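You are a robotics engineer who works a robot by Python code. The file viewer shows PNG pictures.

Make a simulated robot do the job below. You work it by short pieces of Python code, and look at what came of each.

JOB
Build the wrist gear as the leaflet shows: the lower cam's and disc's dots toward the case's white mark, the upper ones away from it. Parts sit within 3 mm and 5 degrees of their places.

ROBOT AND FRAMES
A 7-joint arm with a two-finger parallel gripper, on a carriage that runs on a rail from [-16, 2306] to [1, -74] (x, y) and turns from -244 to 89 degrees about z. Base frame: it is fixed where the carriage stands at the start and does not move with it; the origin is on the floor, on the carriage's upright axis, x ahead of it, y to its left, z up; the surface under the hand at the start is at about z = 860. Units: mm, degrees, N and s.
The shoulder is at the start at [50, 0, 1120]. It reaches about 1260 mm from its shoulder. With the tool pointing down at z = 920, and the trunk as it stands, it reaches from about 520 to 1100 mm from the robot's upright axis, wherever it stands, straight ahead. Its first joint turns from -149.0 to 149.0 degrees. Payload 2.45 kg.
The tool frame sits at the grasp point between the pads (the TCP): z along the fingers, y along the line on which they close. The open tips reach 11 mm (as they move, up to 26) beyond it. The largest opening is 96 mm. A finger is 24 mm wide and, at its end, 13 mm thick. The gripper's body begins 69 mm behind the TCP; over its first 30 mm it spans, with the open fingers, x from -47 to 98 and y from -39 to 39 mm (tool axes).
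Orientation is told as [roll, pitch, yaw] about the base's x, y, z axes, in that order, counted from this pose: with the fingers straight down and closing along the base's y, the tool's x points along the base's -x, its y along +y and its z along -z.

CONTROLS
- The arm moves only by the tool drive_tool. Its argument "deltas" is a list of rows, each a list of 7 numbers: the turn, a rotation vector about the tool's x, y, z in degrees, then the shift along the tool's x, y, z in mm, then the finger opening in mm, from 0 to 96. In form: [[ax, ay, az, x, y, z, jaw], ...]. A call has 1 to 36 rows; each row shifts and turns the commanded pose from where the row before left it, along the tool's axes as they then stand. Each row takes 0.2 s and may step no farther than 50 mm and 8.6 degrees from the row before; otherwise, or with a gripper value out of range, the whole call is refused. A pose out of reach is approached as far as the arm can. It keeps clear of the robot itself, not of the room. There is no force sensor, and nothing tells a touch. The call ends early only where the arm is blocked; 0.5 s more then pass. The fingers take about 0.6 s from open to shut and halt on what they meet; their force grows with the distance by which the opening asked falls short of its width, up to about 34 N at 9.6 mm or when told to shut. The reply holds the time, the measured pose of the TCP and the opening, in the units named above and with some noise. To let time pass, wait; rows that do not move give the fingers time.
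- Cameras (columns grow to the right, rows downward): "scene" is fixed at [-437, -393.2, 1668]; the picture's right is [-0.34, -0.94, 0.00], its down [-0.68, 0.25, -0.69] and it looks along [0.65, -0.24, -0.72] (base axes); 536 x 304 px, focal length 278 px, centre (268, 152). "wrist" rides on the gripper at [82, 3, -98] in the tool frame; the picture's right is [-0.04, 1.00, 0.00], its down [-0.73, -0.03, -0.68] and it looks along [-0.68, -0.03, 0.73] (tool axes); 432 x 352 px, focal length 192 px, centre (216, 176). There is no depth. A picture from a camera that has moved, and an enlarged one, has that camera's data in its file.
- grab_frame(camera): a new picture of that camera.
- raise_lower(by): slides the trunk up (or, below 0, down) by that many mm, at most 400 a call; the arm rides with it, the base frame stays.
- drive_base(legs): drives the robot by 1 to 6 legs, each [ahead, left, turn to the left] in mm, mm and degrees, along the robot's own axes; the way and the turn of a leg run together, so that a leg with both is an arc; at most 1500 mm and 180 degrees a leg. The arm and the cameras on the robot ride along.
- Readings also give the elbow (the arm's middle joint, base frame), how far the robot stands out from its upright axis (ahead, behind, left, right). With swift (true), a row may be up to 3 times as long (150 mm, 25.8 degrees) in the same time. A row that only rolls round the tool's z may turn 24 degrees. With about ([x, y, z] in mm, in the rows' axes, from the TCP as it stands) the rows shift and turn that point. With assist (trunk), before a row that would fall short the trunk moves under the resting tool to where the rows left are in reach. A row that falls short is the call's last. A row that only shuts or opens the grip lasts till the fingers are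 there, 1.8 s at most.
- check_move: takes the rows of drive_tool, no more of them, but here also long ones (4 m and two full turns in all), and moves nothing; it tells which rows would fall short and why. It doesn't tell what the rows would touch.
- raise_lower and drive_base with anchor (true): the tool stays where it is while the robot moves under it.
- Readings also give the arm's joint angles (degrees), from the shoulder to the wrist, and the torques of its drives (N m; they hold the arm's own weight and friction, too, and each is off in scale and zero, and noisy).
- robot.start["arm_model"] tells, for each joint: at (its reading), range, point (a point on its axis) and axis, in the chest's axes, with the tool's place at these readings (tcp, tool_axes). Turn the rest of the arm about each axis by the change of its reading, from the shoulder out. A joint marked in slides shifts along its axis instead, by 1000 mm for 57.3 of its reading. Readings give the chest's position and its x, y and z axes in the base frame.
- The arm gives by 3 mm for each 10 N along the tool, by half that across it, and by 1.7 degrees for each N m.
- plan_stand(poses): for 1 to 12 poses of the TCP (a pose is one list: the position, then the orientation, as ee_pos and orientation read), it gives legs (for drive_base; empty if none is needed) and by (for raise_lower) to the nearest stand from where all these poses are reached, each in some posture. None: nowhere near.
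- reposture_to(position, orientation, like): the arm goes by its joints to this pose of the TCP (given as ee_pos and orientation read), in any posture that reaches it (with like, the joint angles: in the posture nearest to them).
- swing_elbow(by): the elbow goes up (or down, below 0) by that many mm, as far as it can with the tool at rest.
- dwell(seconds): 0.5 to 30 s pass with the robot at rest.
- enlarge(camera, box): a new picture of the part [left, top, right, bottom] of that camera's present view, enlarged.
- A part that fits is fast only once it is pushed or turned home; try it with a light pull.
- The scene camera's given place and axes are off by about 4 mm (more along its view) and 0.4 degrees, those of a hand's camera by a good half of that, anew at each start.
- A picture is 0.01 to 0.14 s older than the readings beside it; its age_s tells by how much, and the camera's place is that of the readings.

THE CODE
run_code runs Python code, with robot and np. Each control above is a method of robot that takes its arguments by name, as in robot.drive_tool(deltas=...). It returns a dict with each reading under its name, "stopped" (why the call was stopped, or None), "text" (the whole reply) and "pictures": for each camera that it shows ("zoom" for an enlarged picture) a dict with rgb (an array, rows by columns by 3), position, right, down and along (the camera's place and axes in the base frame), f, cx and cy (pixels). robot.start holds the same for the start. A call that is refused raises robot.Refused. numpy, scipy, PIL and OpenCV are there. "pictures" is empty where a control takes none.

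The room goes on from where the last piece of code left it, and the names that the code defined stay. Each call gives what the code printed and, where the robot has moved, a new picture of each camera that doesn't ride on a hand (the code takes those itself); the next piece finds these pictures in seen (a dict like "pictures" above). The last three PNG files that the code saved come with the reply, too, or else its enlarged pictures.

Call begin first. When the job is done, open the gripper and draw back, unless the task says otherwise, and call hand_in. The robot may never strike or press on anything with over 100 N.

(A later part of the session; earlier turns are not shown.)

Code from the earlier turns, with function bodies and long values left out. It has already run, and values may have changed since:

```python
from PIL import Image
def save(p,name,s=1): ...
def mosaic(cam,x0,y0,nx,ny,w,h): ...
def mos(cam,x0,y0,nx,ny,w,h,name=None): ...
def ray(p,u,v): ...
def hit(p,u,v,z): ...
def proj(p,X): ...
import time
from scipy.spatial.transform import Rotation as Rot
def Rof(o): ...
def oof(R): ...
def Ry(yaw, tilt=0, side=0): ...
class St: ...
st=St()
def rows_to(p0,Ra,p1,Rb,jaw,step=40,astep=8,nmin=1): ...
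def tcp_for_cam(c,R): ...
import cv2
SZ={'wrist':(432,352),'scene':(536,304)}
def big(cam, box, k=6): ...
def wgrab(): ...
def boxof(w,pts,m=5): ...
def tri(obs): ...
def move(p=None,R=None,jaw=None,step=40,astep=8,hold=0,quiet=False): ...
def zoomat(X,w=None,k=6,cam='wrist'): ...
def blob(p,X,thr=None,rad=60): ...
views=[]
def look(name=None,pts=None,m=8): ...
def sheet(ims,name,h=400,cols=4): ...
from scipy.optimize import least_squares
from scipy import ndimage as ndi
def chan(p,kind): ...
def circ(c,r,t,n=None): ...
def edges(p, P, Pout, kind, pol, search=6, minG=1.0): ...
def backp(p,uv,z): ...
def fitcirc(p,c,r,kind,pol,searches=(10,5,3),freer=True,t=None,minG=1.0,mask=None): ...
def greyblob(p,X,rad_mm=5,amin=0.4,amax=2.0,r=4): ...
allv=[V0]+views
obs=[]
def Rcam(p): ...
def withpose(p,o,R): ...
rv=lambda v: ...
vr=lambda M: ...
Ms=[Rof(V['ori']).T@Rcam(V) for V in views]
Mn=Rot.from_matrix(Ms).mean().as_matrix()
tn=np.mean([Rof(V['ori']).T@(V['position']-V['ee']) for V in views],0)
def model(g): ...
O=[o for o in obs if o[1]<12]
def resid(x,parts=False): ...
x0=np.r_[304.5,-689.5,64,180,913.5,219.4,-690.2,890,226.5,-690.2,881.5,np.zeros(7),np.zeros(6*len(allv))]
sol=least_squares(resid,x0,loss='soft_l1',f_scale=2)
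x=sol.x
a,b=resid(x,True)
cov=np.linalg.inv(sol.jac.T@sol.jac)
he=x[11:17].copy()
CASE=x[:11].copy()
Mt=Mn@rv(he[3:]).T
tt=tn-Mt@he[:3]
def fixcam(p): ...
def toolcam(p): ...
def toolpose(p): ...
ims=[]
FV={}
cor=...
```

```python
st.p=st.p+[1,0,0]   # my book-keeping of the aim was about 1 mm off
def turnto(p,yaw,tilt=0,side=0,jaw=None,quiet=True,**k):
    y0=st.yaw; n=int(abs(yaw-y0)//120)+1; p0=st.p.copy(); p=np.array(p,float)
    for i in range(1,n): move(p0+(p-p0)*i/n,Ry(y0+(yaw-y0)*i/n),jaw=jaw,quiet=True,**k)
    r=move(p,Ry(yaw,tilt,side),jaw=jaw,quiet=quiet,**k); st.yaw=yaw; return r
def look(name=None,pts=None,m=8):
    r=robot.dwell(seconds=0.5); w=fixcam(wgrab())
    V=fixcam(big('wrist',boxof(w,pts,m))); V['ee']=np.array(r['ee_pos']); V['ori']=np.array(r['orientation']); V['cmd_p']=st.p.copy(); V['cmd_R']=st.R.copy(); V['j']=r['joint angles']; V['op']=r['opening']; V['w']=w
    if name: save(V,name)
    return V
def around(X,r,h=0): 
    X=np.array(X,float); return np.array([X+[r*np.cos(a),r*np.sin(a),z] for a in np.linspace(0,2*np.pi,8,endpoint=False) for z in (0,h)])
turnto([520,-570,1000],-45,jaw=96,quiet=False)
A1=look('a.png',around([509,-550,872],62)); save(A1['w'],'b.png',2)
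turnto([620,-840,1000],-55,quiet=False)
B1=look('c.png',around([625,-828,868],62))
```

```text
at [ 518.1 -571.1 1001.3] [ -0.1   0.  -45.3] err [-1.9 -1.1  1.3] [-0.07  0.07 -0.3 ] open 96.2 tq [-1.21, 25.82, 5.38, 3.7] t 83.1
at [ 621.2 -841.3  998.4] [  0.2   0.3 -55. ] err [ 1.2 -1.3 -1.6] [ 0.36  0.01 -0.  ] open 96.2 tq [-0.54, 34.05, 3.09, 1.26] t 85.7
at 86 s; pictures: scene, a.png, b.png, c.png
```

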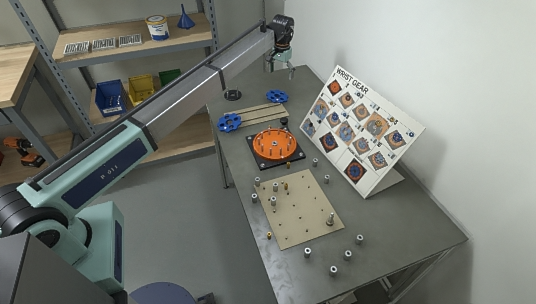

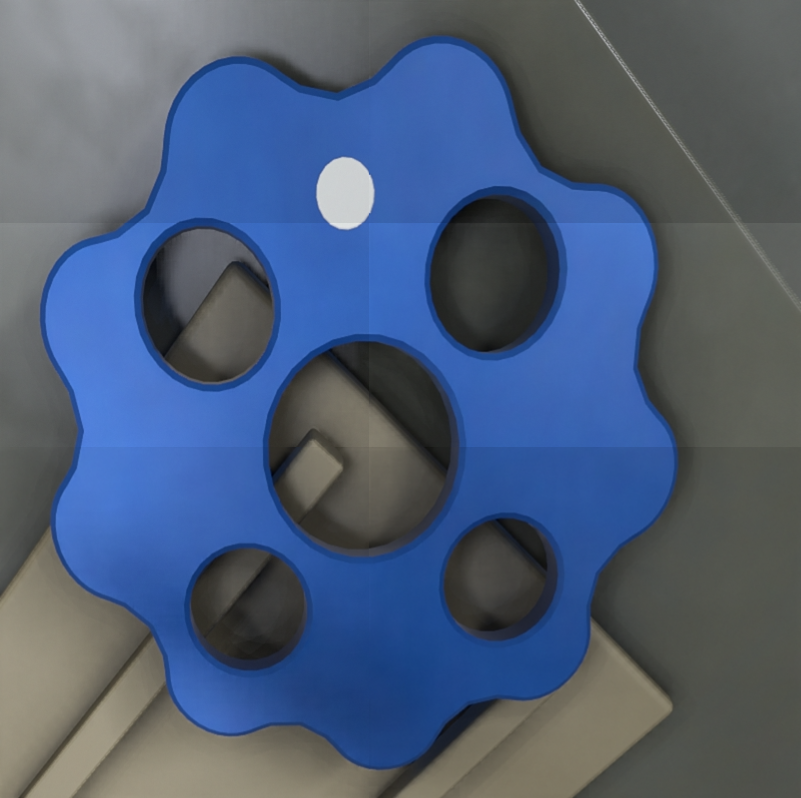

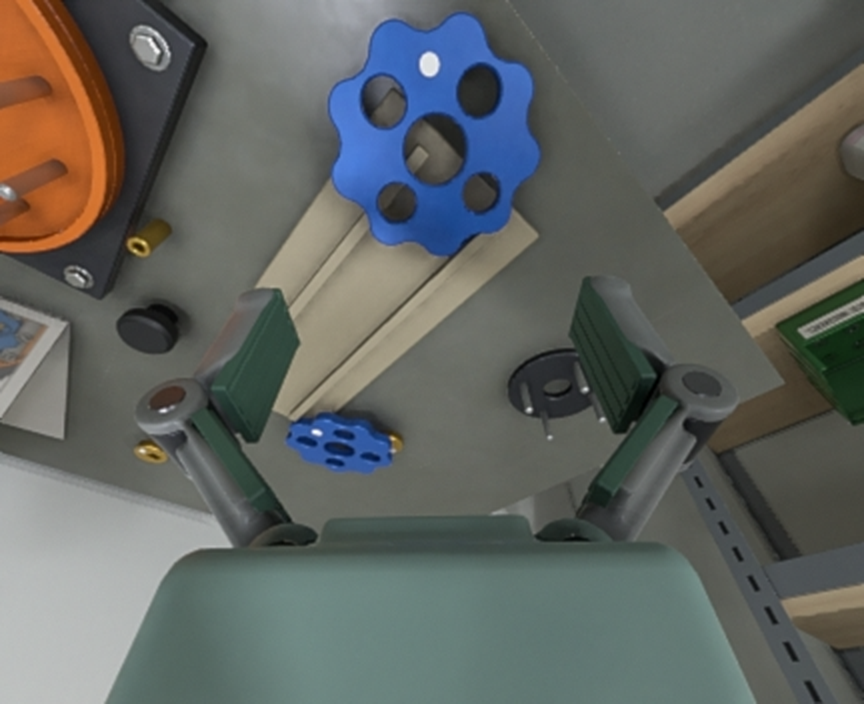

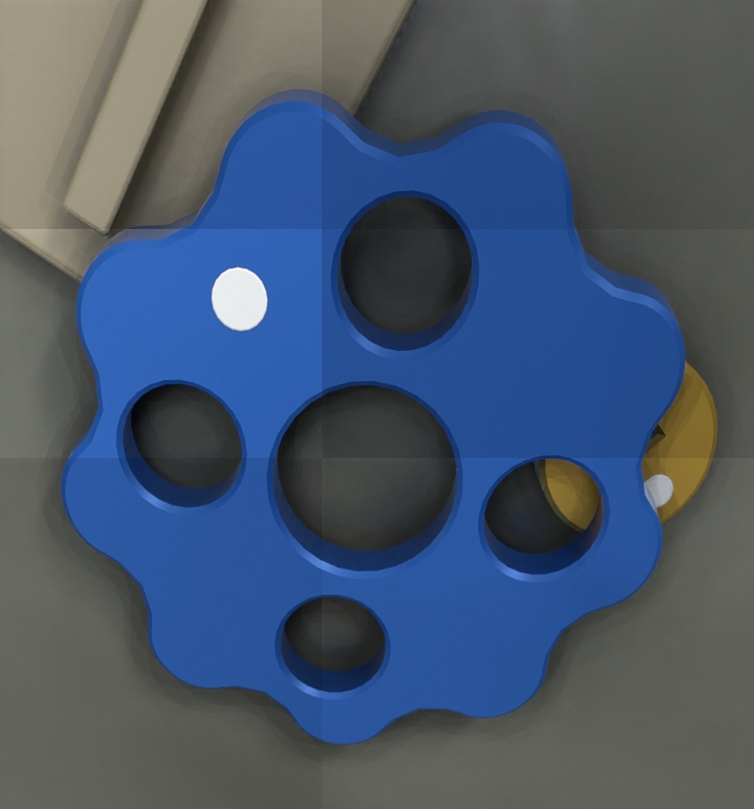

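```python
turnto([610,-790,970],-110,quiet=False)
B2=look('a.png',around([635,-828,868],75))
turnto([600,-825,975],-5,quiet=False)
B3=look('b.png',around([635,-828,868],75))
turnto([520,-560,990],-140,quiet=False)
A2=look('c.png',around([509,-550,872],68))
```

```text
at [ 609.4 -789.6  967.8] [   0.1    0.1 -109.9] err [-0.6  0.4 -2.2] [ 0.06 -0.13  0.1 ] open 96.2 tq [-0.68, 32.05, 2.49, 0.73] t 88.0
at [ 601.  -826.   973.2] [ 0.3  0.2 -5. ] err [ 1.  -1.  -1.8] [ 0.32  0.17 -0.  ] open 96.2 tq [0.39, 34.16, 2.7, 1.79] t 91.7
at [ 520.  -560.4  989.4] [  -0.2    0.2 -140.3] err [ 0.  -0.4 -0.6] [ 0.28 -0.03 -0.3 ] open 96.2 tq [0.26, 25.36, 4.08, 2.29] t 96.8
at 97 s; pictures: scene, a.png, b.png, c.png
```

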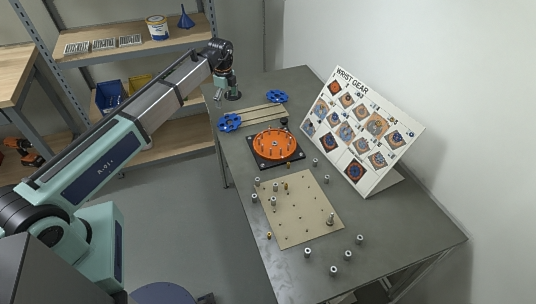

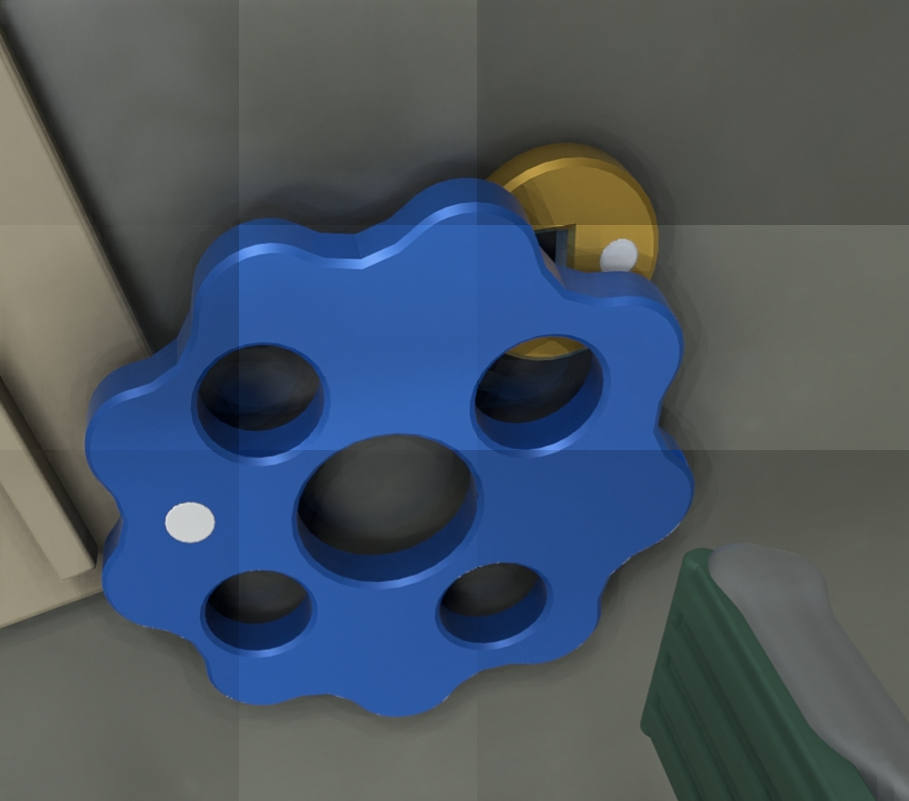

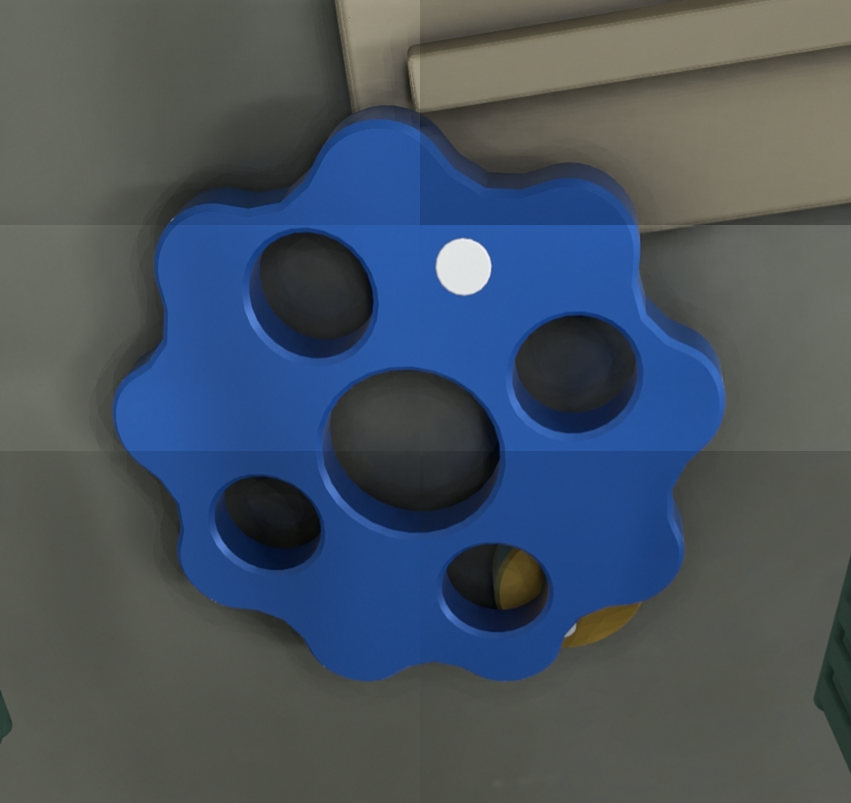

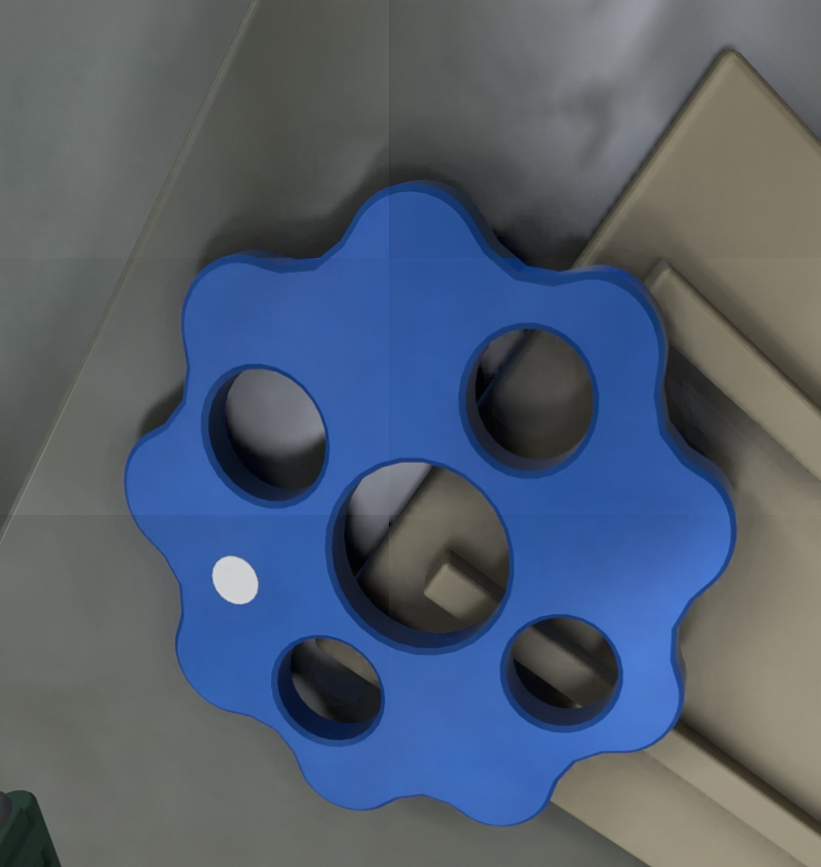

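```python
PA={'c':[(A1,363,450),(A2,420,558)],'dot':[(A1,345,193),(A2,235,580)],'h1':[(A1,207,305),(A2,328,691)],'h2':[(A1,248,610),(A2,562,674)],'h3':[(A1,502,580),(A2,528,400)],'h4':[(A1,496,272),(A2,265,436)]}
PB={'c':[(B1,364,480),(B2,387,511),(B3,411,453)],'dot':[(B1,239,298),(B2,190,522),(B3,464,266)],'h1':[(B1,181,446),(B2,258,613),(B3,310,296)],'h2':[(B1,332,648),(B2,493,606),(B3,267,525)],'h3':[(B1,543,520),(B2,540,396),(B3,494,590)],'h4':[(B1,405,274),(B2,260,404),(B3,574,376)]}
def frame_from(P):
    X={k:tri(v)[0] for k,v in P.items()}
    for k,v in P.items(): print(k,X[k],np.round(tri(v)[1],2),'r=%.2f'%np.linalg.norm(X[k]-X['c']))
    A=np.array(list(X.values())); n=np.linalg.svd(A-A.mean(0))[2][2]; n*=np.sign(n[2])
    ex=X['dot']-X['c']; ex-=n*(ex@n); ex/=np.linalg.norm(ex)
    print('n',n,'tilt',np.degrees(np.arccos(n[2])),'dot dir',np.degrees(np.arctan2(ex[1],ex[0])))
    return X['c'],np.stack([ex,np.cross(n,ex),n],1)
cA,RA=frame_from(PA); cB,RB=frame_from(PB)
def ortho(p,c,R=np.eye(3),half=60,s=6,grid=10,hy=None):
    hy=half if hy is None else hy
    xs=(np.arange(int(2*half*s))+.5)/s-half; ys=hy-(np.arange(int(2*hy*s))+.5)/s
    X,Y=np.meshgrid(xs,ys); P=np.array(c)+X[...,None]*R[:,0]+Y[...,None]*R[:,1]
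    uv=proj(p,P).astype(np.float32)-0.5
    im=cv2.remap(p['rgb'],uv[...,0],uv[...,1],cv2.INTER_LINEAR)
    if grid:
        ov=im.copy()
        for g in np.arange(-200,201,grid):
            col=(255,0,0) if g==0 else (255,255,255)
            cv2.line(ov,(int((g+half)*s),0),(int((g+half)*s),im.shape[0]),col,1); cv2.line(ov,(0,int((hy-g)*s)),(im.shape[1],int((hy-g)*s)),col,1)
        im=cv2.addWeighted(im,0.7,ov,0.3,0)
    return im
Image.fromarray(np.hstack([ortho(A1,cA,RA),ortho(B1,cB,RB)])).save('a.png')
```

```text
c [ 506.2  -556.22  875.39] [0.46 0.46] r=0.00
dot [ 479.92 -531.37  872.22] [0.28 0.28] r=36.31
h1 [ 472.79 -557.06  876.06] [0.45 0.45] r=33.42
h2 [ 507.23 -589.14  883.39] [0.66 0.66] r=33.89
h3 [ 540.15 -554.82  877.3 ] [0.35 0.35] r=34.03
h4 [ 505.39 -522.86  869.75] [0.33 0.33] r=33.85
n [-0.01  0.19  0.98] tilt 11.086939505340746 dot dir 137.0272776975844
c [ 624.97 -827.28  874.8 ] [0.56 0.22 0.38] r=0.00
dot [ 591.26 -813.98  877.67] [0.35 0.17 0.26] r=36.35
h1 [ 594.23 -840.4   873.08] [0.42 0.12 0.35] r=33.47
h2 [ 638.12 -857.99  871.82] [0.37 0.25 0.4 ] r=33.54
h3 [ 655.77 -814.65  877.86] [0.48 0.27 0.45] r=33.43
h4 [ 611.81 -796.89  879.62] [0.41 0.15 0.38] r=33.46
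n [-0.01 -0.14  0.99] tilt 8.010577842195953 dot dir 158.17782898229075
at 97 s; pictures: a.png
```

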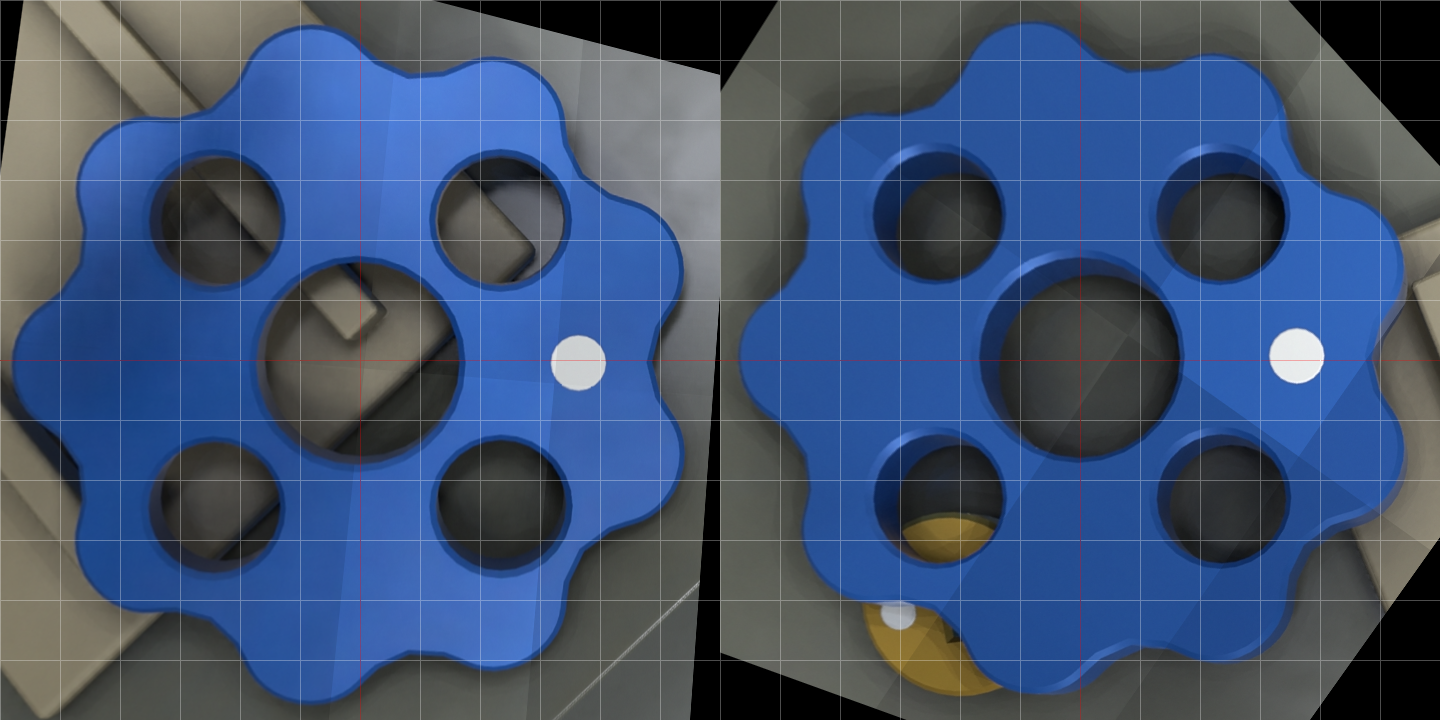

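```python
turnto([700,-615,1000],-90,quiet=False)
K1=look('a.png',around([715,-625,862],45,38))
turnto([700,-620,975],-10,quiet=False)
K2=look('b.png',around([715,-625,862],45,38))
turnto([720,-610,975],-160,quiet=False)
K3=look('c.png',around([715,-625,862],45,38))
```

```text
at [ 701.9 -615.9  998.2] [ -0.3   0.1 -89.9] err [ 1.9 -0.9 -1.8] [0.1 0.3 0.1] open 96.2 tq [-1.26, 30.99, 3.41, 1.75] t 99.1
at [ 699.8 -620.1  973.9] [ 0.3  0.1 -9.8] err [-0.2 -0.1 -1.1] [0.31 0.05 0.2 ] open 96.2 tq [-1.16, 31.41, 1.92, 1.23] t 102.1
at [ 720.2 -610.9  974.1] [  -0.1    0.2 -160.1] err [ 0.2 -0.9 -0.9] [ 0.16 -0.15 -0.1 ] open 96.2 tq [-0.69, 30.83, 2.96, 1.38] t 107.5
at 108 s; pictures: scene, a.png, b.png, c.png
```

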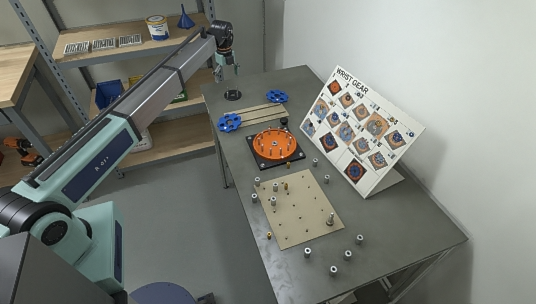

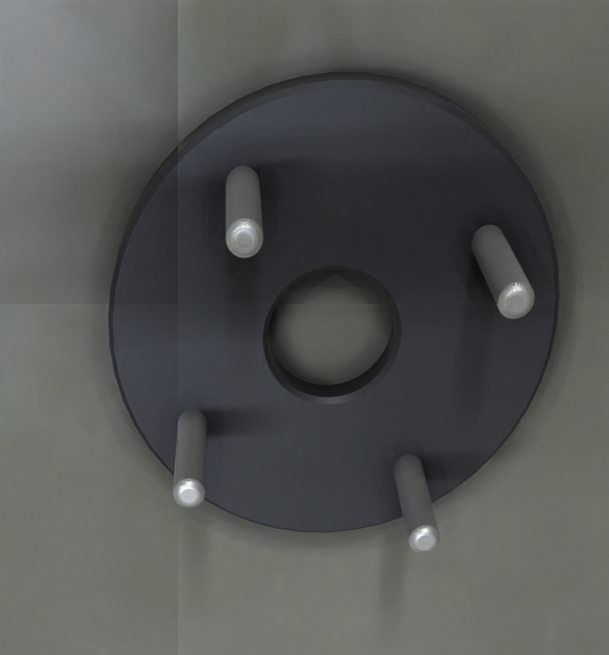

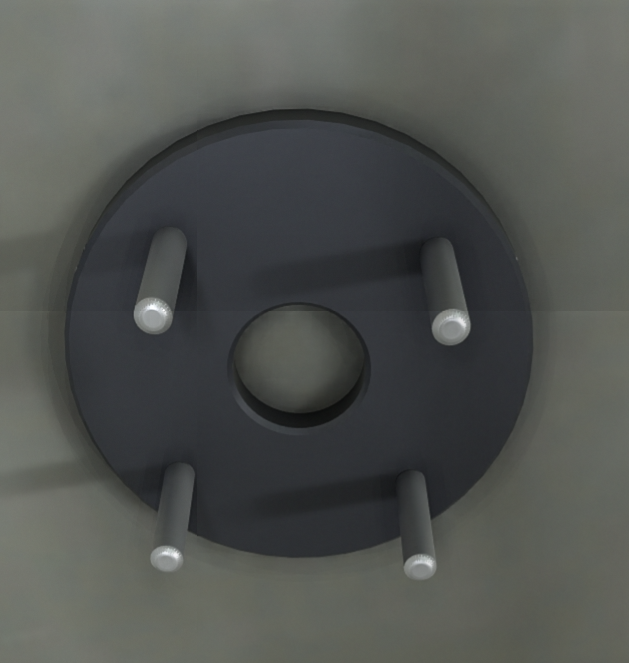

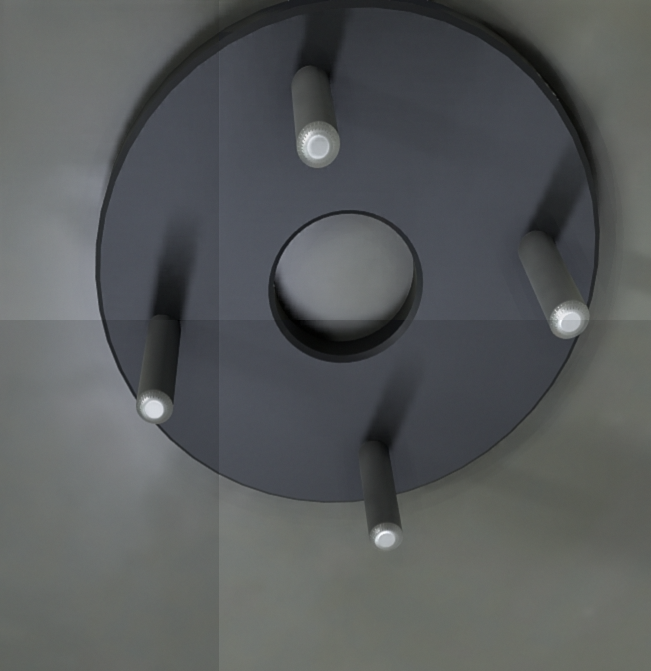

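```python
def match(vs,pts,z):
    H=[[hit(v,*uv,z) for uv in P] for v,P in zip(vs,pts)]; out=[]
    for i,h in enumerate(H[0]):
        ob=[(vs[0],*pts[0][i])]
        for k in range(1,len(vs)):
            j=int(np.argmin([np.linalg.norm(h-g) for g in H[k]])); ob.append((vs[k],*pts[k][j]))
        X,e=tri(ob); print(X,np.round(e,2)); out.append(X)
    return np.array(out)
KP=match([K1,K2,K3],[[(244,239),(516,301),(189,494),(424,539)],[(153,316),(451,328),(167,559),(420,568)],[(319,146),(570,321),(154,409),(386,539)]],897)
kc=KP.mean(0); print(kc,np.linalg.norm(KP-kc,axis=1),np.degrees(np.arctan2(*(KP-kc)[:,1::-1].T)))
print(tri([(K1,332,336),(K2,299,369),(K3,346,287)]))
Image.fromarray(np.hstack([ortho(K,[kc[0],kc[1],867],half=50,s=5) for K in (K1,K2,K3)])).save('a.png')
turnto([440,-720,990],-100,quiet=False)
N1=look('b.png',np.vstack([around([436,-791,860],25,25),around([412,-713,860],12,30)]))
turnto([450,-780,975],-170,quiet=False)
N2=look('c.png',np.vstack([around([436,-791,860],25,25),around([412,-713,860],12,30)]))
```

```text
[ 706.33 -599.13  899.28] [0.77 0.71 0.62]
[ 751.34 -611.12  899.35] [0.85 0.8  0.6 ]
[ 694.34 -644.18  899.07] [0.63 0.79 0.68]
[ 739.32 -656.05  899.05] [0.81 0.94 0.65]
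[ 722.83 -627.62  899.19] [32.92 32.94 32.96 32.86] [ 120.08   30.07 -149.83  -59.88]
(array([ 723.02, -627.72,  868.77]), [np.float64(0.7984182436546708), np.float64(0.8116279027600249), np.float64(0.6719145083317389)])
at [ 440.1 -720.9  988.9] [   0.2    0.4 -100. ] err [ 0.1 -0.9 -1.1] [ 0.36 -0.27 -0.  ] open 96.2 tq [-0.32, 27.94, 3.38, 2.44] t 110.0
at [ 449.3 -780.2  972. ] [  -0.2    0.3 -170.2] err [-0.7 -0.2 -3. ] [ 0.25 -0.26 -0.2 ] open 96.2 tq [-0.77, 30.15, 2.67, 1.47] t 112.8
at 113 s; pictures: scene, a.png, b.png, c.png
```

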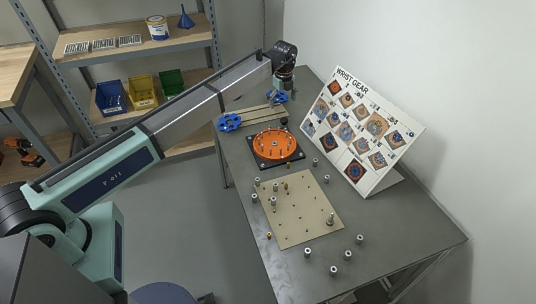

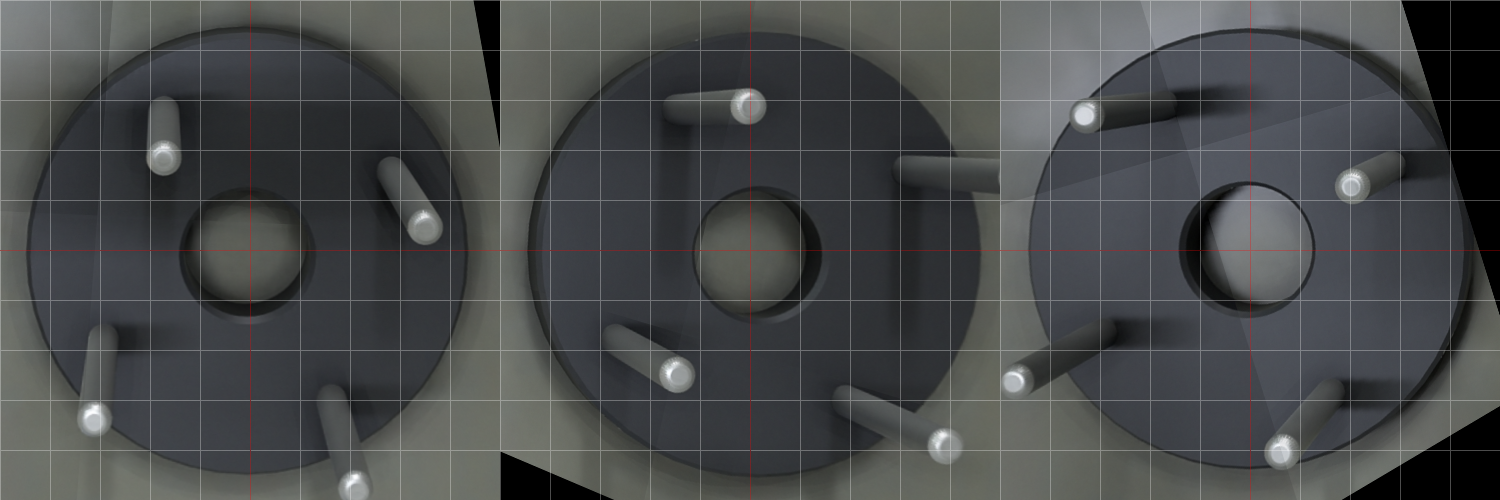

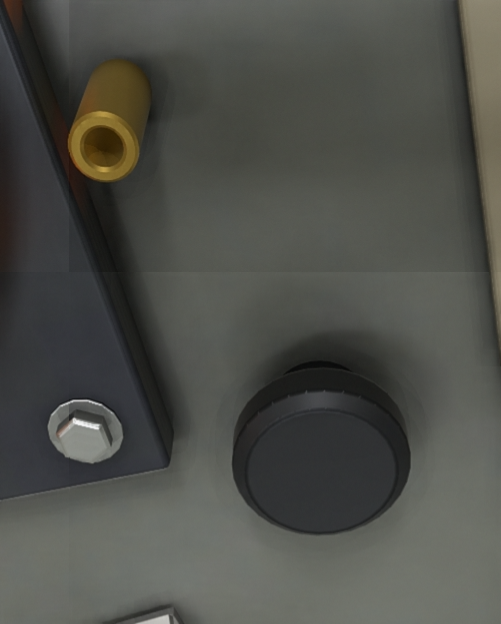

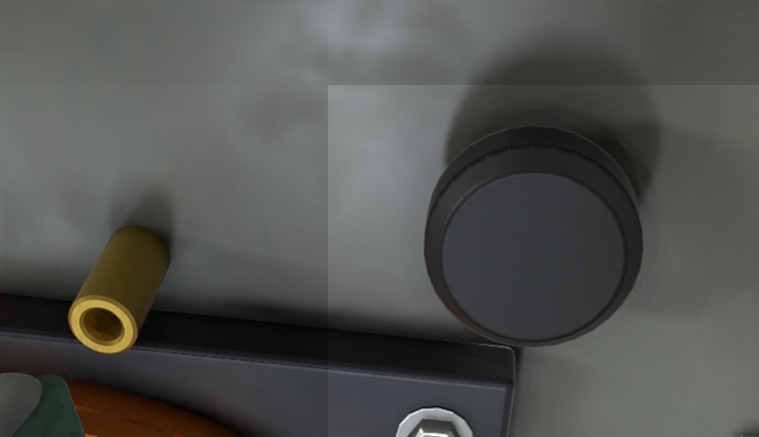

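```python
print('bush',tri([(N1,104,146),(N2,103,324)]),'knob',tri([(N1,321,470),(N2,534,256)]))
CX,CY,PR,PH,PZ=CASE[:5]; C2=np.array([CX,CY])
PINS=model(CASE)[:10]
cal=[]
for vi,V in enumerate(allv):
    cp=x[18:].reshape(-1,6)[vi]; q=withpose(V,V['position']+cp[:3],rv(cp[3:])@Rcam(V)); cal.append(q)
# radial dimensions of the case from the calibrated views
T72=np.linspace(0,2*np.pi,72,endpoint=False); T240=np.linspace(0,2*np.pi,240,endpoint=False)
def fitcirc_multi(vs,c,r,kind,pol,searches=(12,6,3),t=T240,minG=2,freexy=True):
    a=np.r_[c,r].astype(float)
    for s in searches:
        E=[]
        for p in vs:
            q,nn,G,ok=edges(p,circ(a[:3],a[3],t),circ(a[:3],a[3]+.3,t),kind,pol,s,minG); E.append((p,q[ok]))
        def f(b):
            return np.concatenate([np.hypot(*(backp(p,q,b[2])[:,:2]-b[:2]).T)-b[3] for p,q in E if len(q)])
        so=least_squares(f,a,loss='cauchy',f_scale=0.1); a=so.x
    res=f(a); return a,int((np.abs(res)<.25).sum()),len(res)
print('pin',fitcirc_multi(cal,PINS[1],4.05,'br',-1,(4,3),T72))
print('rim outer',fitcirc_multi(cal,[CX,CY,892],86,'br',+1))
print('rim inner top',fitcirc_multi(cal,[CX,CY,892.5],80,'gray',+1))
print('floor edge',fitcirc_multi(cal,[CX,CY,884.5],80,'gray',-1))
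print('boss',fitcirc_multi(cal,[CX,CY,890],12,'br',-1,t=T72))
print('boss top',fitcirc_multi(cal[:2]+cal[2:9],[CX,CY,891],11,'gray',0,(4,3),t=T72))
print('boss bore',fitcirc_multi(cal,[CX,CY,891],6.3,'gray',0,(4,3),t=T72))
Image.fromarray(np.hstack([ortho(cal[0],[CX,CY,892.6],half=100,s=4),ortho(cal[0],[CX,CY,891],half=20,s=20,grid=5)])).save('a.png')
```

```text
bush (array([ 410.87, -709.17,  885.56]), [np.float64(0.13862610011974388), np.float64(0.13862610011964135)]) knob (array([ 433.49, -785.02,  884.61]), [np.float64(0.0394281407561506), np.float64(0.03942814075638125)])
pin (array([ 254.34, -727.57,  919.11,    3.99]), 746, 750)
rim outer (array([ 304.48, -691.02,  892.14,   86.26]), 1463, 1634)
rim inner top (array([ 304.47, -690.95,  891.87,   80.07]), 1811, 1857)
floor edge (array([ 304.49, -690.95,  885.03,   80.09]), 1415, 1558)
boss (array([ 304.49, -690.94,  891.44,   12.  ]), 702, 884)
boss top (array([ 304.49, -690.95,  892.58,   11.  ]), 555, 560)
boss bore (array([ 304.44, -691.02,  890.77,    5.87]), 473, 585)
at 113 s; pictures: a.png
```

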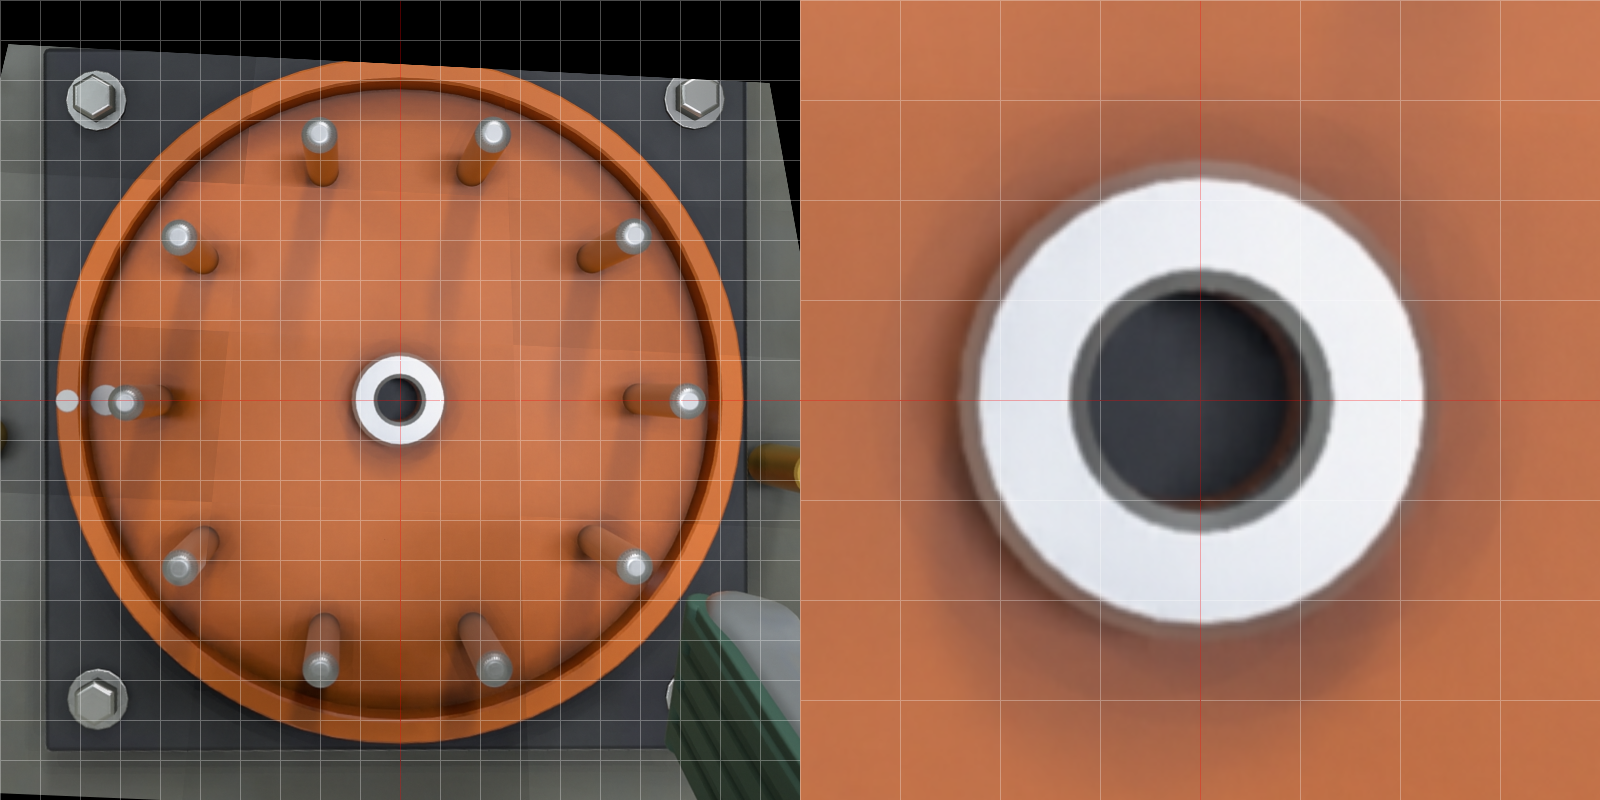

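```python
ZF=884.6
def cv_circle(c,r,kind,pol,n=36,t0=0,t1=360,w=1.,minG=2.):
    t=np.radians(np.linspace(t0,t1,n,endpoint=(t1-t0<360))); return dict(P=circ(c,r,t),Q=circ(c,r+.3,t),kind=kind,pol=pol,w=w,minG=minG)
def case_curves(pins=range(10),rim=True,boss=False):
    cs=[cv_circle(PINS[i],4.0,'br',-1,28,minG=3) for i in pins]
    if rim: cs+=[cv_circle([CX,CY,891.87],80.07,'gray',+1,200),cv_circle([CX,CY,892.14],86.26,'br',+1,200,minG=3)]
    cs+=[cv_circle(CASE[8:11],4.0,'br',-1,20,minG=3),cv_circle(CASE[5:8],2.85,'br',-1,20,minG=3)]
    if boss: cs+=[cv_circle([CX,CY,891.44],12,'br',-1,60,minG=3)]
    return cs
def score(p,cs,T):
    s=0
    for c in cs:
        P,Q=T(c['P']),T(c['Q']); a=proj(p,P); d=proj(p,Q)-a; d/=np.linalg.norm(d,axis=1)[:,None]+1e-9
        key='_s'+c['kind']
        if key not in p: p[key]=cv2.GaussianBlur(chan(p,c['kind']),(0,0),1.5)
        g=p[key]; f=lambda q:ndi.map_coordinates(g,[q[:,1]-.5,q[:,0]-.5],order=1,mode='constant',cval=np.nan)
        G=np.nan_to_num(f(a+2.5*d)-f(a-2.5*d)); G=np.abs(G) if c['pol']==0 else G*c['pol']
        s+=np.tanh(G/(5*c['minG'])).sum()*c['w']
    return s
def fitrigid(ps,cs,c0,sig,grid=2.5,gridz=0,searches=(7,4,3,2.5),x0=None,gyaw=0):
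    """move curves rigidly (shift, turn about c0) to fit the pictures; sig: prior sd of the 6 values"""
    ps=ps if isinstance(ps,list) else [ps]; c0=np.array(c0,float); sig=np.array(sig,float)
    TT=lambda a:(lambda P:(P-c0)@rv(a[3:]).T+c0+a[:3])
    a=np.zeros(6) if x0 is None else np.array(x0,float)
    if grid:
        g=np.arange(-grid,grid+.01,max(0.5,grid/6)); best=None
        for yaw in ([0] if not gyaw else np.arange(-gyaw,gyaw+.01,max(1.5,gyaw/4))):
          for dz in ([0] if not gridz else np.arange(-gridz,gridz+.01,1)):
            for dx in g:
                for dy in g:
                    b=a+[dx,dy,dz,0,0,yaw]; s=sum(score(p,cs,TT(b)) for p in ps)
                    if best is None or s>best[0]: best=(s,b)
        a=best[1]
    for s in searches:
        E=[];T=TT(a)
        for p in ps:
            Ps=[];qs=[];ns=[];ws=[]
            for c in cs:
                q,nn,G,ok=edges(p,T(c['P']),T(c['Q']),c['kind'],c['pol'],s,c['minG'])
                Ps.append(c['P'][ok]);qs.append(q[ok]);ns.append(nn[ok]);ws.append(np.full(ok.sum(),c['w']))
            E.append((p,np.vstack(Ps),np.vstack(qs),np.vstack(ns),np.concatenate(ws)))
        def d(b):
            T=TT(b); return np.concatenate([((proj(p,T(P))-q)*nn).sum(1) for p,P,q,nn,w in E])
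        W=np.concatenate([e[4] for e in E]); sc=max(0.7,s/4)
        def f(b):
            r_=d(b)/sc; return np.r_[np.sign(r_)*np.sqrt(np.log1p(r_**2)*W)*0.5,b/sig]
        so=least_squares(f,a); a=so.x
    r_=d(a); inl=np.abs(r_)<1.2
    try: sd=np.sqrt(np.diag(np.linalg.inv(so.jac.T@so.jac)))
    except Exception: sd=np.full(6,9.)
    return dict(a=a,T=TT(a),R=rv(a[3:]),c=c0+a[:3],n=int(inl.sum()),N=sum(len(c['P']) for c in cs)*len(ps),rms=float(np.sqrt(np.mean(r_[inl]**2))) if inl.any() else 9,sd=sd,E=E,inl=inl)
def locate(V,cs=None,verbose=True,grid=2.5):
    cs=case_curves() if cs is None else cs
    o=V['position']; F=fitrigid(V,cs,o,[1.2,1.2,1.2,.12,.12,.12],grid=grid)
    q=withpose(V,o-F['R'].T@F['a'][:3],F['R'].T@Rcam(V)); q['fit']=F
    if verbose: print('locate: shift',-F['a'],'n',F['n'],'/',F['N'],'rms %.2f'%F['rms'],'sd',F['sd'][:3])
    return q
def draw(p,cs,T=None,col=(0,255,0),im=None):
    im=p['rgb'].copy() if im is None else im
    for c in cs:
        P=c['P'] if isinstance(c,dict) else c
        for u,v in proj(p,P if T is None else T(P)):
            if abs(u)<1e4 and abs(v)<1e4: cv2.circle(im,(int((u-.5)*8),int((v-.5)*8)),6,col,-1,cv2.LINE_AA,3)
    return im
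t0=time.time()
for vi in (1,3,5,8,11):
    q=locate(fixcam(allv[vi])); print('   vs bundle',q['position']-cal[vi]['position'],' tcp-cmd',toolpose(q)[0]-allv[vi]['cmd_p'])
print(time.time()-t0)
# carrier: pins at 30 and -150 deg  -> closing axis (tool y) along 30 deg -> yaw -60
turnto([723,-627.6,960],-60,jaw=90,quiet=False)
K4=look('a.png',around([723,-627.6,862],47,38))
```

```text
locate: shift [ 0.3  -0.26 -0.41 -0.13  0.    0.02] n 435 / 720 rms 0.35 sd [0.08 0.06 0.06]
   vs bundle [-0.03  0.09 -0.03]  tcp-cmd [ 1.59  1.05 -0.86]
locate: shift [-0.26  0.94  0.1   0.04 -0.08 -0.07] n 453 / 720 rms 0.37 sd [0.07 0.08 0.05]
   vs bundle [-0.02  0.01  0.04]  tcp-cmd [ 0.68  1.92 -0.11]
locate: shift [-0.9  -1.12 -0.18  0.04 -0.    0.15] n 458 / 720 rms 0.43 sd [0.08 0.07 0.06]
   vs bundle [-0.04 -0.15 -0.04]  tcp-cmd [ 0.51  0.94 -0.75]
locate: shift [ 0.7   0.51 -0.37 -0.04 -0.03  0.03] n 390 / 720 rms 0.34 sd [0.07 0.08 0.07]
   vs bundle [0.07 0.03 0.02]  tcp-cmd [ 0.16  0.32 -0.25]
locate: shift [-0.55  0.02  0.64  0.06  0.13 -0.06] n 408 / 720 rms 0.42 sd [0.15 0.08 0.14]
   vs bundle [ 0.   -0.03 -0.03]  tcp-cmd [ 1.55  0.59 -0.37]
2.0525670051574707
at [ 722.1 -628.   956.9] [ -0.1  -0.2 -59.9] err [-0.9 -0.4 -3.1] [-0.22 -0.01  0.1 ] open 90.1 tq [-0.72, 31.82, 2.09, 1.8] t 116.5
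at 117 s; pictures: scene, a.png
```

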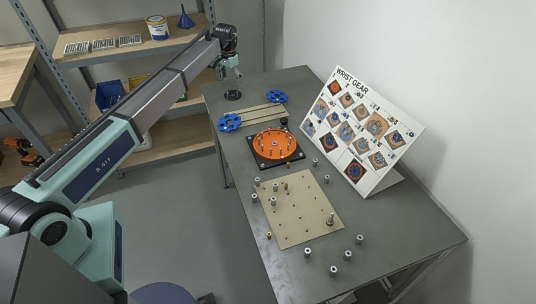

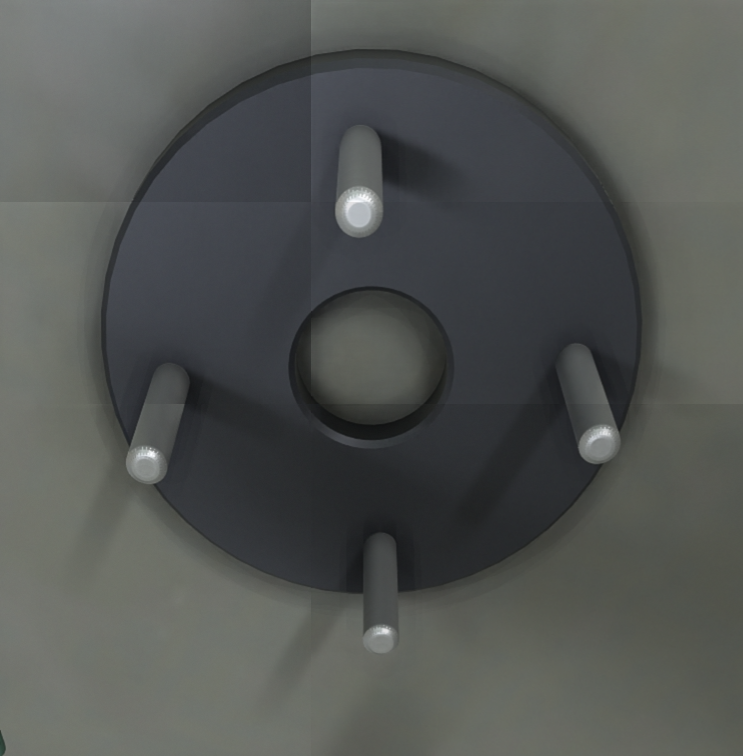

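```python
def carrier_curves(c,ang,zb):
    # zb: underside height
    cs=[cv_circle([c[0]+33*np.cos(np.radians(ang+90*i)),c[1]+33*np.sin(np.radians(ang+90*i)),zb+36.8],3.0,'gray',-1,28,minG=3) for i in range(4)]
    return cs
for K in (K1,K2,K3,K4):
    cs=carrier_curves([723,-627.6],30,861); F=fitrigid(K,cs,[723,-627.6,897.8],[3,3,3,.3,.3,3]); print(F['c'],F['a'][3:],F['n'],F['N'],F['rms'])
Image.fromarray(draw(K4,cs,F['T'])).save('a.png')
tp,tR=toolpose(K4); off=F['c']-tp; print('carrier rel tcp',off)
move([st.p[0]+off[0],st.p[1]+off[1],925],jaw=86)
move(st.p-[0,0,28],step=15)
K5=look('b.png',around([723,-627.6,862],55,38))
F=fitrigid(K5,cs,[723,-627.6,897.8],[3,3,3,.3,.3,3]); tp,tR=toolpose(K5); print(F['c']-tp,tp,F['n'],F['a'])
```

```text
[ 722.21 -627.87  898.31] [0.03 0.02 0.12] 77 112 0.21813516203904154
[ 723.18 -628.14  899.66] [-0.02  0.02  0.11] 98 112 0.31050457218813815
[ 722.87 -627.27  897.76] [0.03 0.03 0.1 ] 83 112 0.2213426659617809
[ 723.42 -626.67  897.6 ] [-0.04 -0.01  0.04] 82 112 0.2980410015031614
carrier rel tcp [ -0.1    0.91 -59.75]
at [ 723.  -627.6  922.2] [  0.   -0.1 -59.9] err [ 0.1  -0.91 -2.8 ] [-0.09 -0.05  0.1 ] open 86.2 tq [0.16, 32.39, 0.48, 0.08] t 117.8
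at [ 721.5 -627.9  894.7] [  0.   -0.1 -59.9] err [-1.4  -1.21 -2.3 ] [-0.09 -0.05  0.1 ] open 86.2 tq [-1.09, 31.81, -1.29, -1.73] t 118.7
[0.25 0.05 3.06] [ 722.42 -626.09  894.53] 69 [-0.33  1.55 -0.21 -0.07  0.01  0.07]
at 119 s; pictures: scene, a.png, b.png
```

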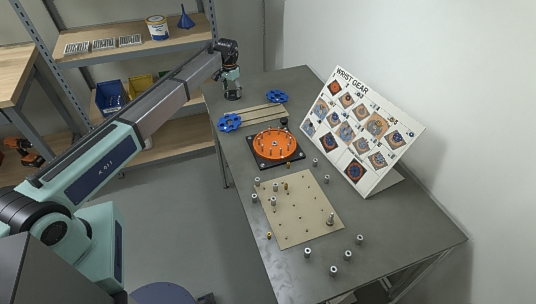

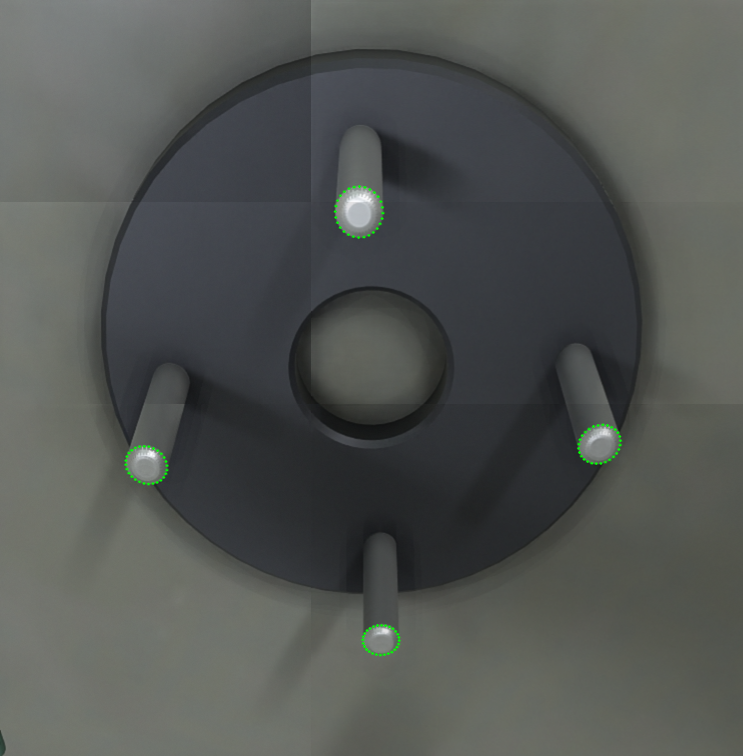

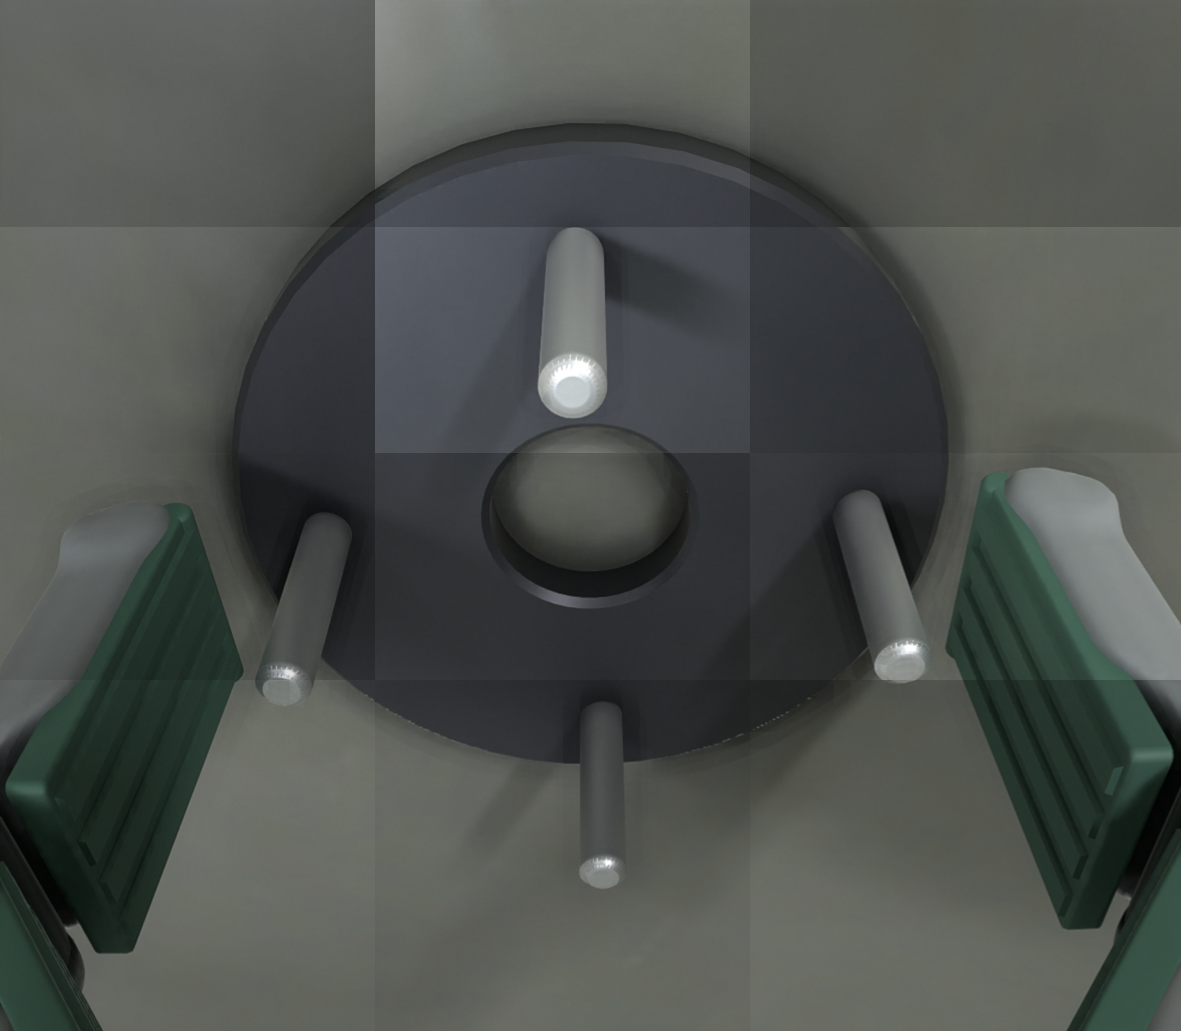

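```python
def big(cam,box,k=6,ref=None):
    Wd,Ht=SZ[cam]; w,h=Wd/k,Ht/k
    x0,y0,x1,y1=box
    nx=max(1,int(np.ceil((x1-x0-2)/(w-2)-1e-9))); ny=max(1,int(np.ceil((y1-y0-2)/(h-2)-1e-9)))
    xs=np.linspace(x0,x1-w,nx) if nx>1 else [(x0+x1-w)/2]; ys=np.linspace(y0,y1-h,ny) if ny>1 else [(y0+y1-h)/2]
    tiles=[]
    for y in ys:
        for x_ in xs:
            x_=min(max(x_,0),Wd-w); y_=min(max(y,0),Ht-h)
            t=robot.enlarge(camera=cam,box=[float(x_),float(y_),float(x_+w),float(y_+h)])['pictures']['zoom']; t=dict(t)
            if ref is not None:
                a=cv2.resize(ref['rgb'][int(round(y_)):int(round(y_+h)),int(round(x_)):int(round(x_+w))],(18,15),interpolation=cv2.INTER_AREA).astype(float)
                b=cv2.resize(t['rgb'],(18,15),interpolation=cv2.INTER_AREA).astype(float)
                g=np.median((a+1)/(b+1)); t['rgb']=np.clip(t['rgb']*g,0,255).astype(np.uint8)
            tiles.append(t)
    if len(tiles)==1: return tiles[0]
    f=tiles[0]['f']; cx=max(t['cx']*f/t['f'] for t in tiles); cy=max(t['cy']*f/t['f'] for t in tiles)
    Wo=int(cx-min(t['cx']*f/t['f'] for t in tiles)+Wd); Ho=int(cy-min(t['cy']*f/t['f'] for t in tiles)+Ht)
    out=np.zeros((Ho,Wo,3),np.uint8)
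    for t in tiles:
        s=f/t['f']; M=np.array([[s,0,cx-0.5-s*(t['cx']-0.5)],[0,s,cy-0.5-s*(t['cy']-0.5)]])
        im=cv2.warpAffine(t['rgb'],M,(Wo,Ho),flags=cv2.INTER_LINEAR,borderMode=cv2.BORDER_REPLICATE)
        m=cv2.warpAffine(np.ones((Ht,Wd),np.uint8),M,(Wo,Ho),flags=cv2.INTER_NEAREST)>0
        out[m]=im[m]
    p=dict(tiles[0]); p.update(rgb=out,cx=cx,cy=cy,f=f)
    for key in ('position','right','down','along'): p[key]=np.mean([t[key] for t in tiles],0)
    return p
def look(name=None,pts=None,m=8):
    r=robot.dwell(seconds=0.5); w=fixcam(wgrab())
    V=fixcam(big('wrist',boxof(w,pts,m),ref=w)); V['ee']=np.array(r['ee_pos']); V['ori']=np.array(r['orientation']); V['cmd_p']=st.p.copy(); V['cmd_R']=st.R.copy(); V['j']=r['joint angles']; V['op']=r['opening']; V['w']=w; V['tq']=r['joint torques']
    if name: save(V,name)
    return V
def slook(X,name=None,nx=1,ny=1):
    s=robot.grab_frame(camera='scene')['pictures']['scene']; u,v=proj(s,X); w,h=536/6*nx-2*(nx-1),304/6*ny-2*(ny-1)
    P=big('scene',[u-w/2,v-h/2,u+w/2,v+h/2],ref=s)
    if name: save(P,name,2 if nx==1 else 1)
    return P
def grip(j,hold=3):
    r=robot.drive_tool(deltas=[[0,0,0,0,0,0,float(j)]]*hold); st.jaw=j; st.last=r; print('jaw',j,'->',r['opening'],r['ee_pos'],r['stopped']); return r
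grip(77); grip(63)
move(st.p+[0,0,15],step=8); move(st.p+[0,0,65])
K6=look('a.png',around(st.p-[0,0,35],55,38))
kz=toolpose(K6)[0]+[.25,.05,3.06]
cs=carrier_curves(kz,30,kz[2]-36.8); F=fitrigid(K6,cs,kz,[3,3,3,3,3,3]); tp,tR=toolpose(K6); print(F['c']-tp,F['n'],F['a'],F['sd'])
slook(st.p,'b.png')
```

```text
jaw 77 -> 76.9 [721.6, -627.9, 894.9] None
jaw 63 -> 72.1 [721.5, -627.8, 895.1] None
at [ 722.8 -628.   909.3] [  0.    0.  -59.9] err [-0.1  -1.31 -2.7 ] [0.  0.  0.1] open 72.1 tq [-0.21, 36.15, 0.2, -1.2] t 122.4
at [ 723.1 -626.5  974.3] [  0.    0.  -59.9] err [ 0.2   0.19 -2.7 ] [0.  0.  0.1] open 72.1 tq [0.44, 35.09, 2.85, 0.96] t 123.2
[-0.02 -0.15  2.82] 82 [-0.27 -0.2  -0.24 -0.05  0.05  0.13] [0.05 0.08 0.11 0.12 0.12 0.06]
at 124 s; pictures: scene, a.png, b.png
```

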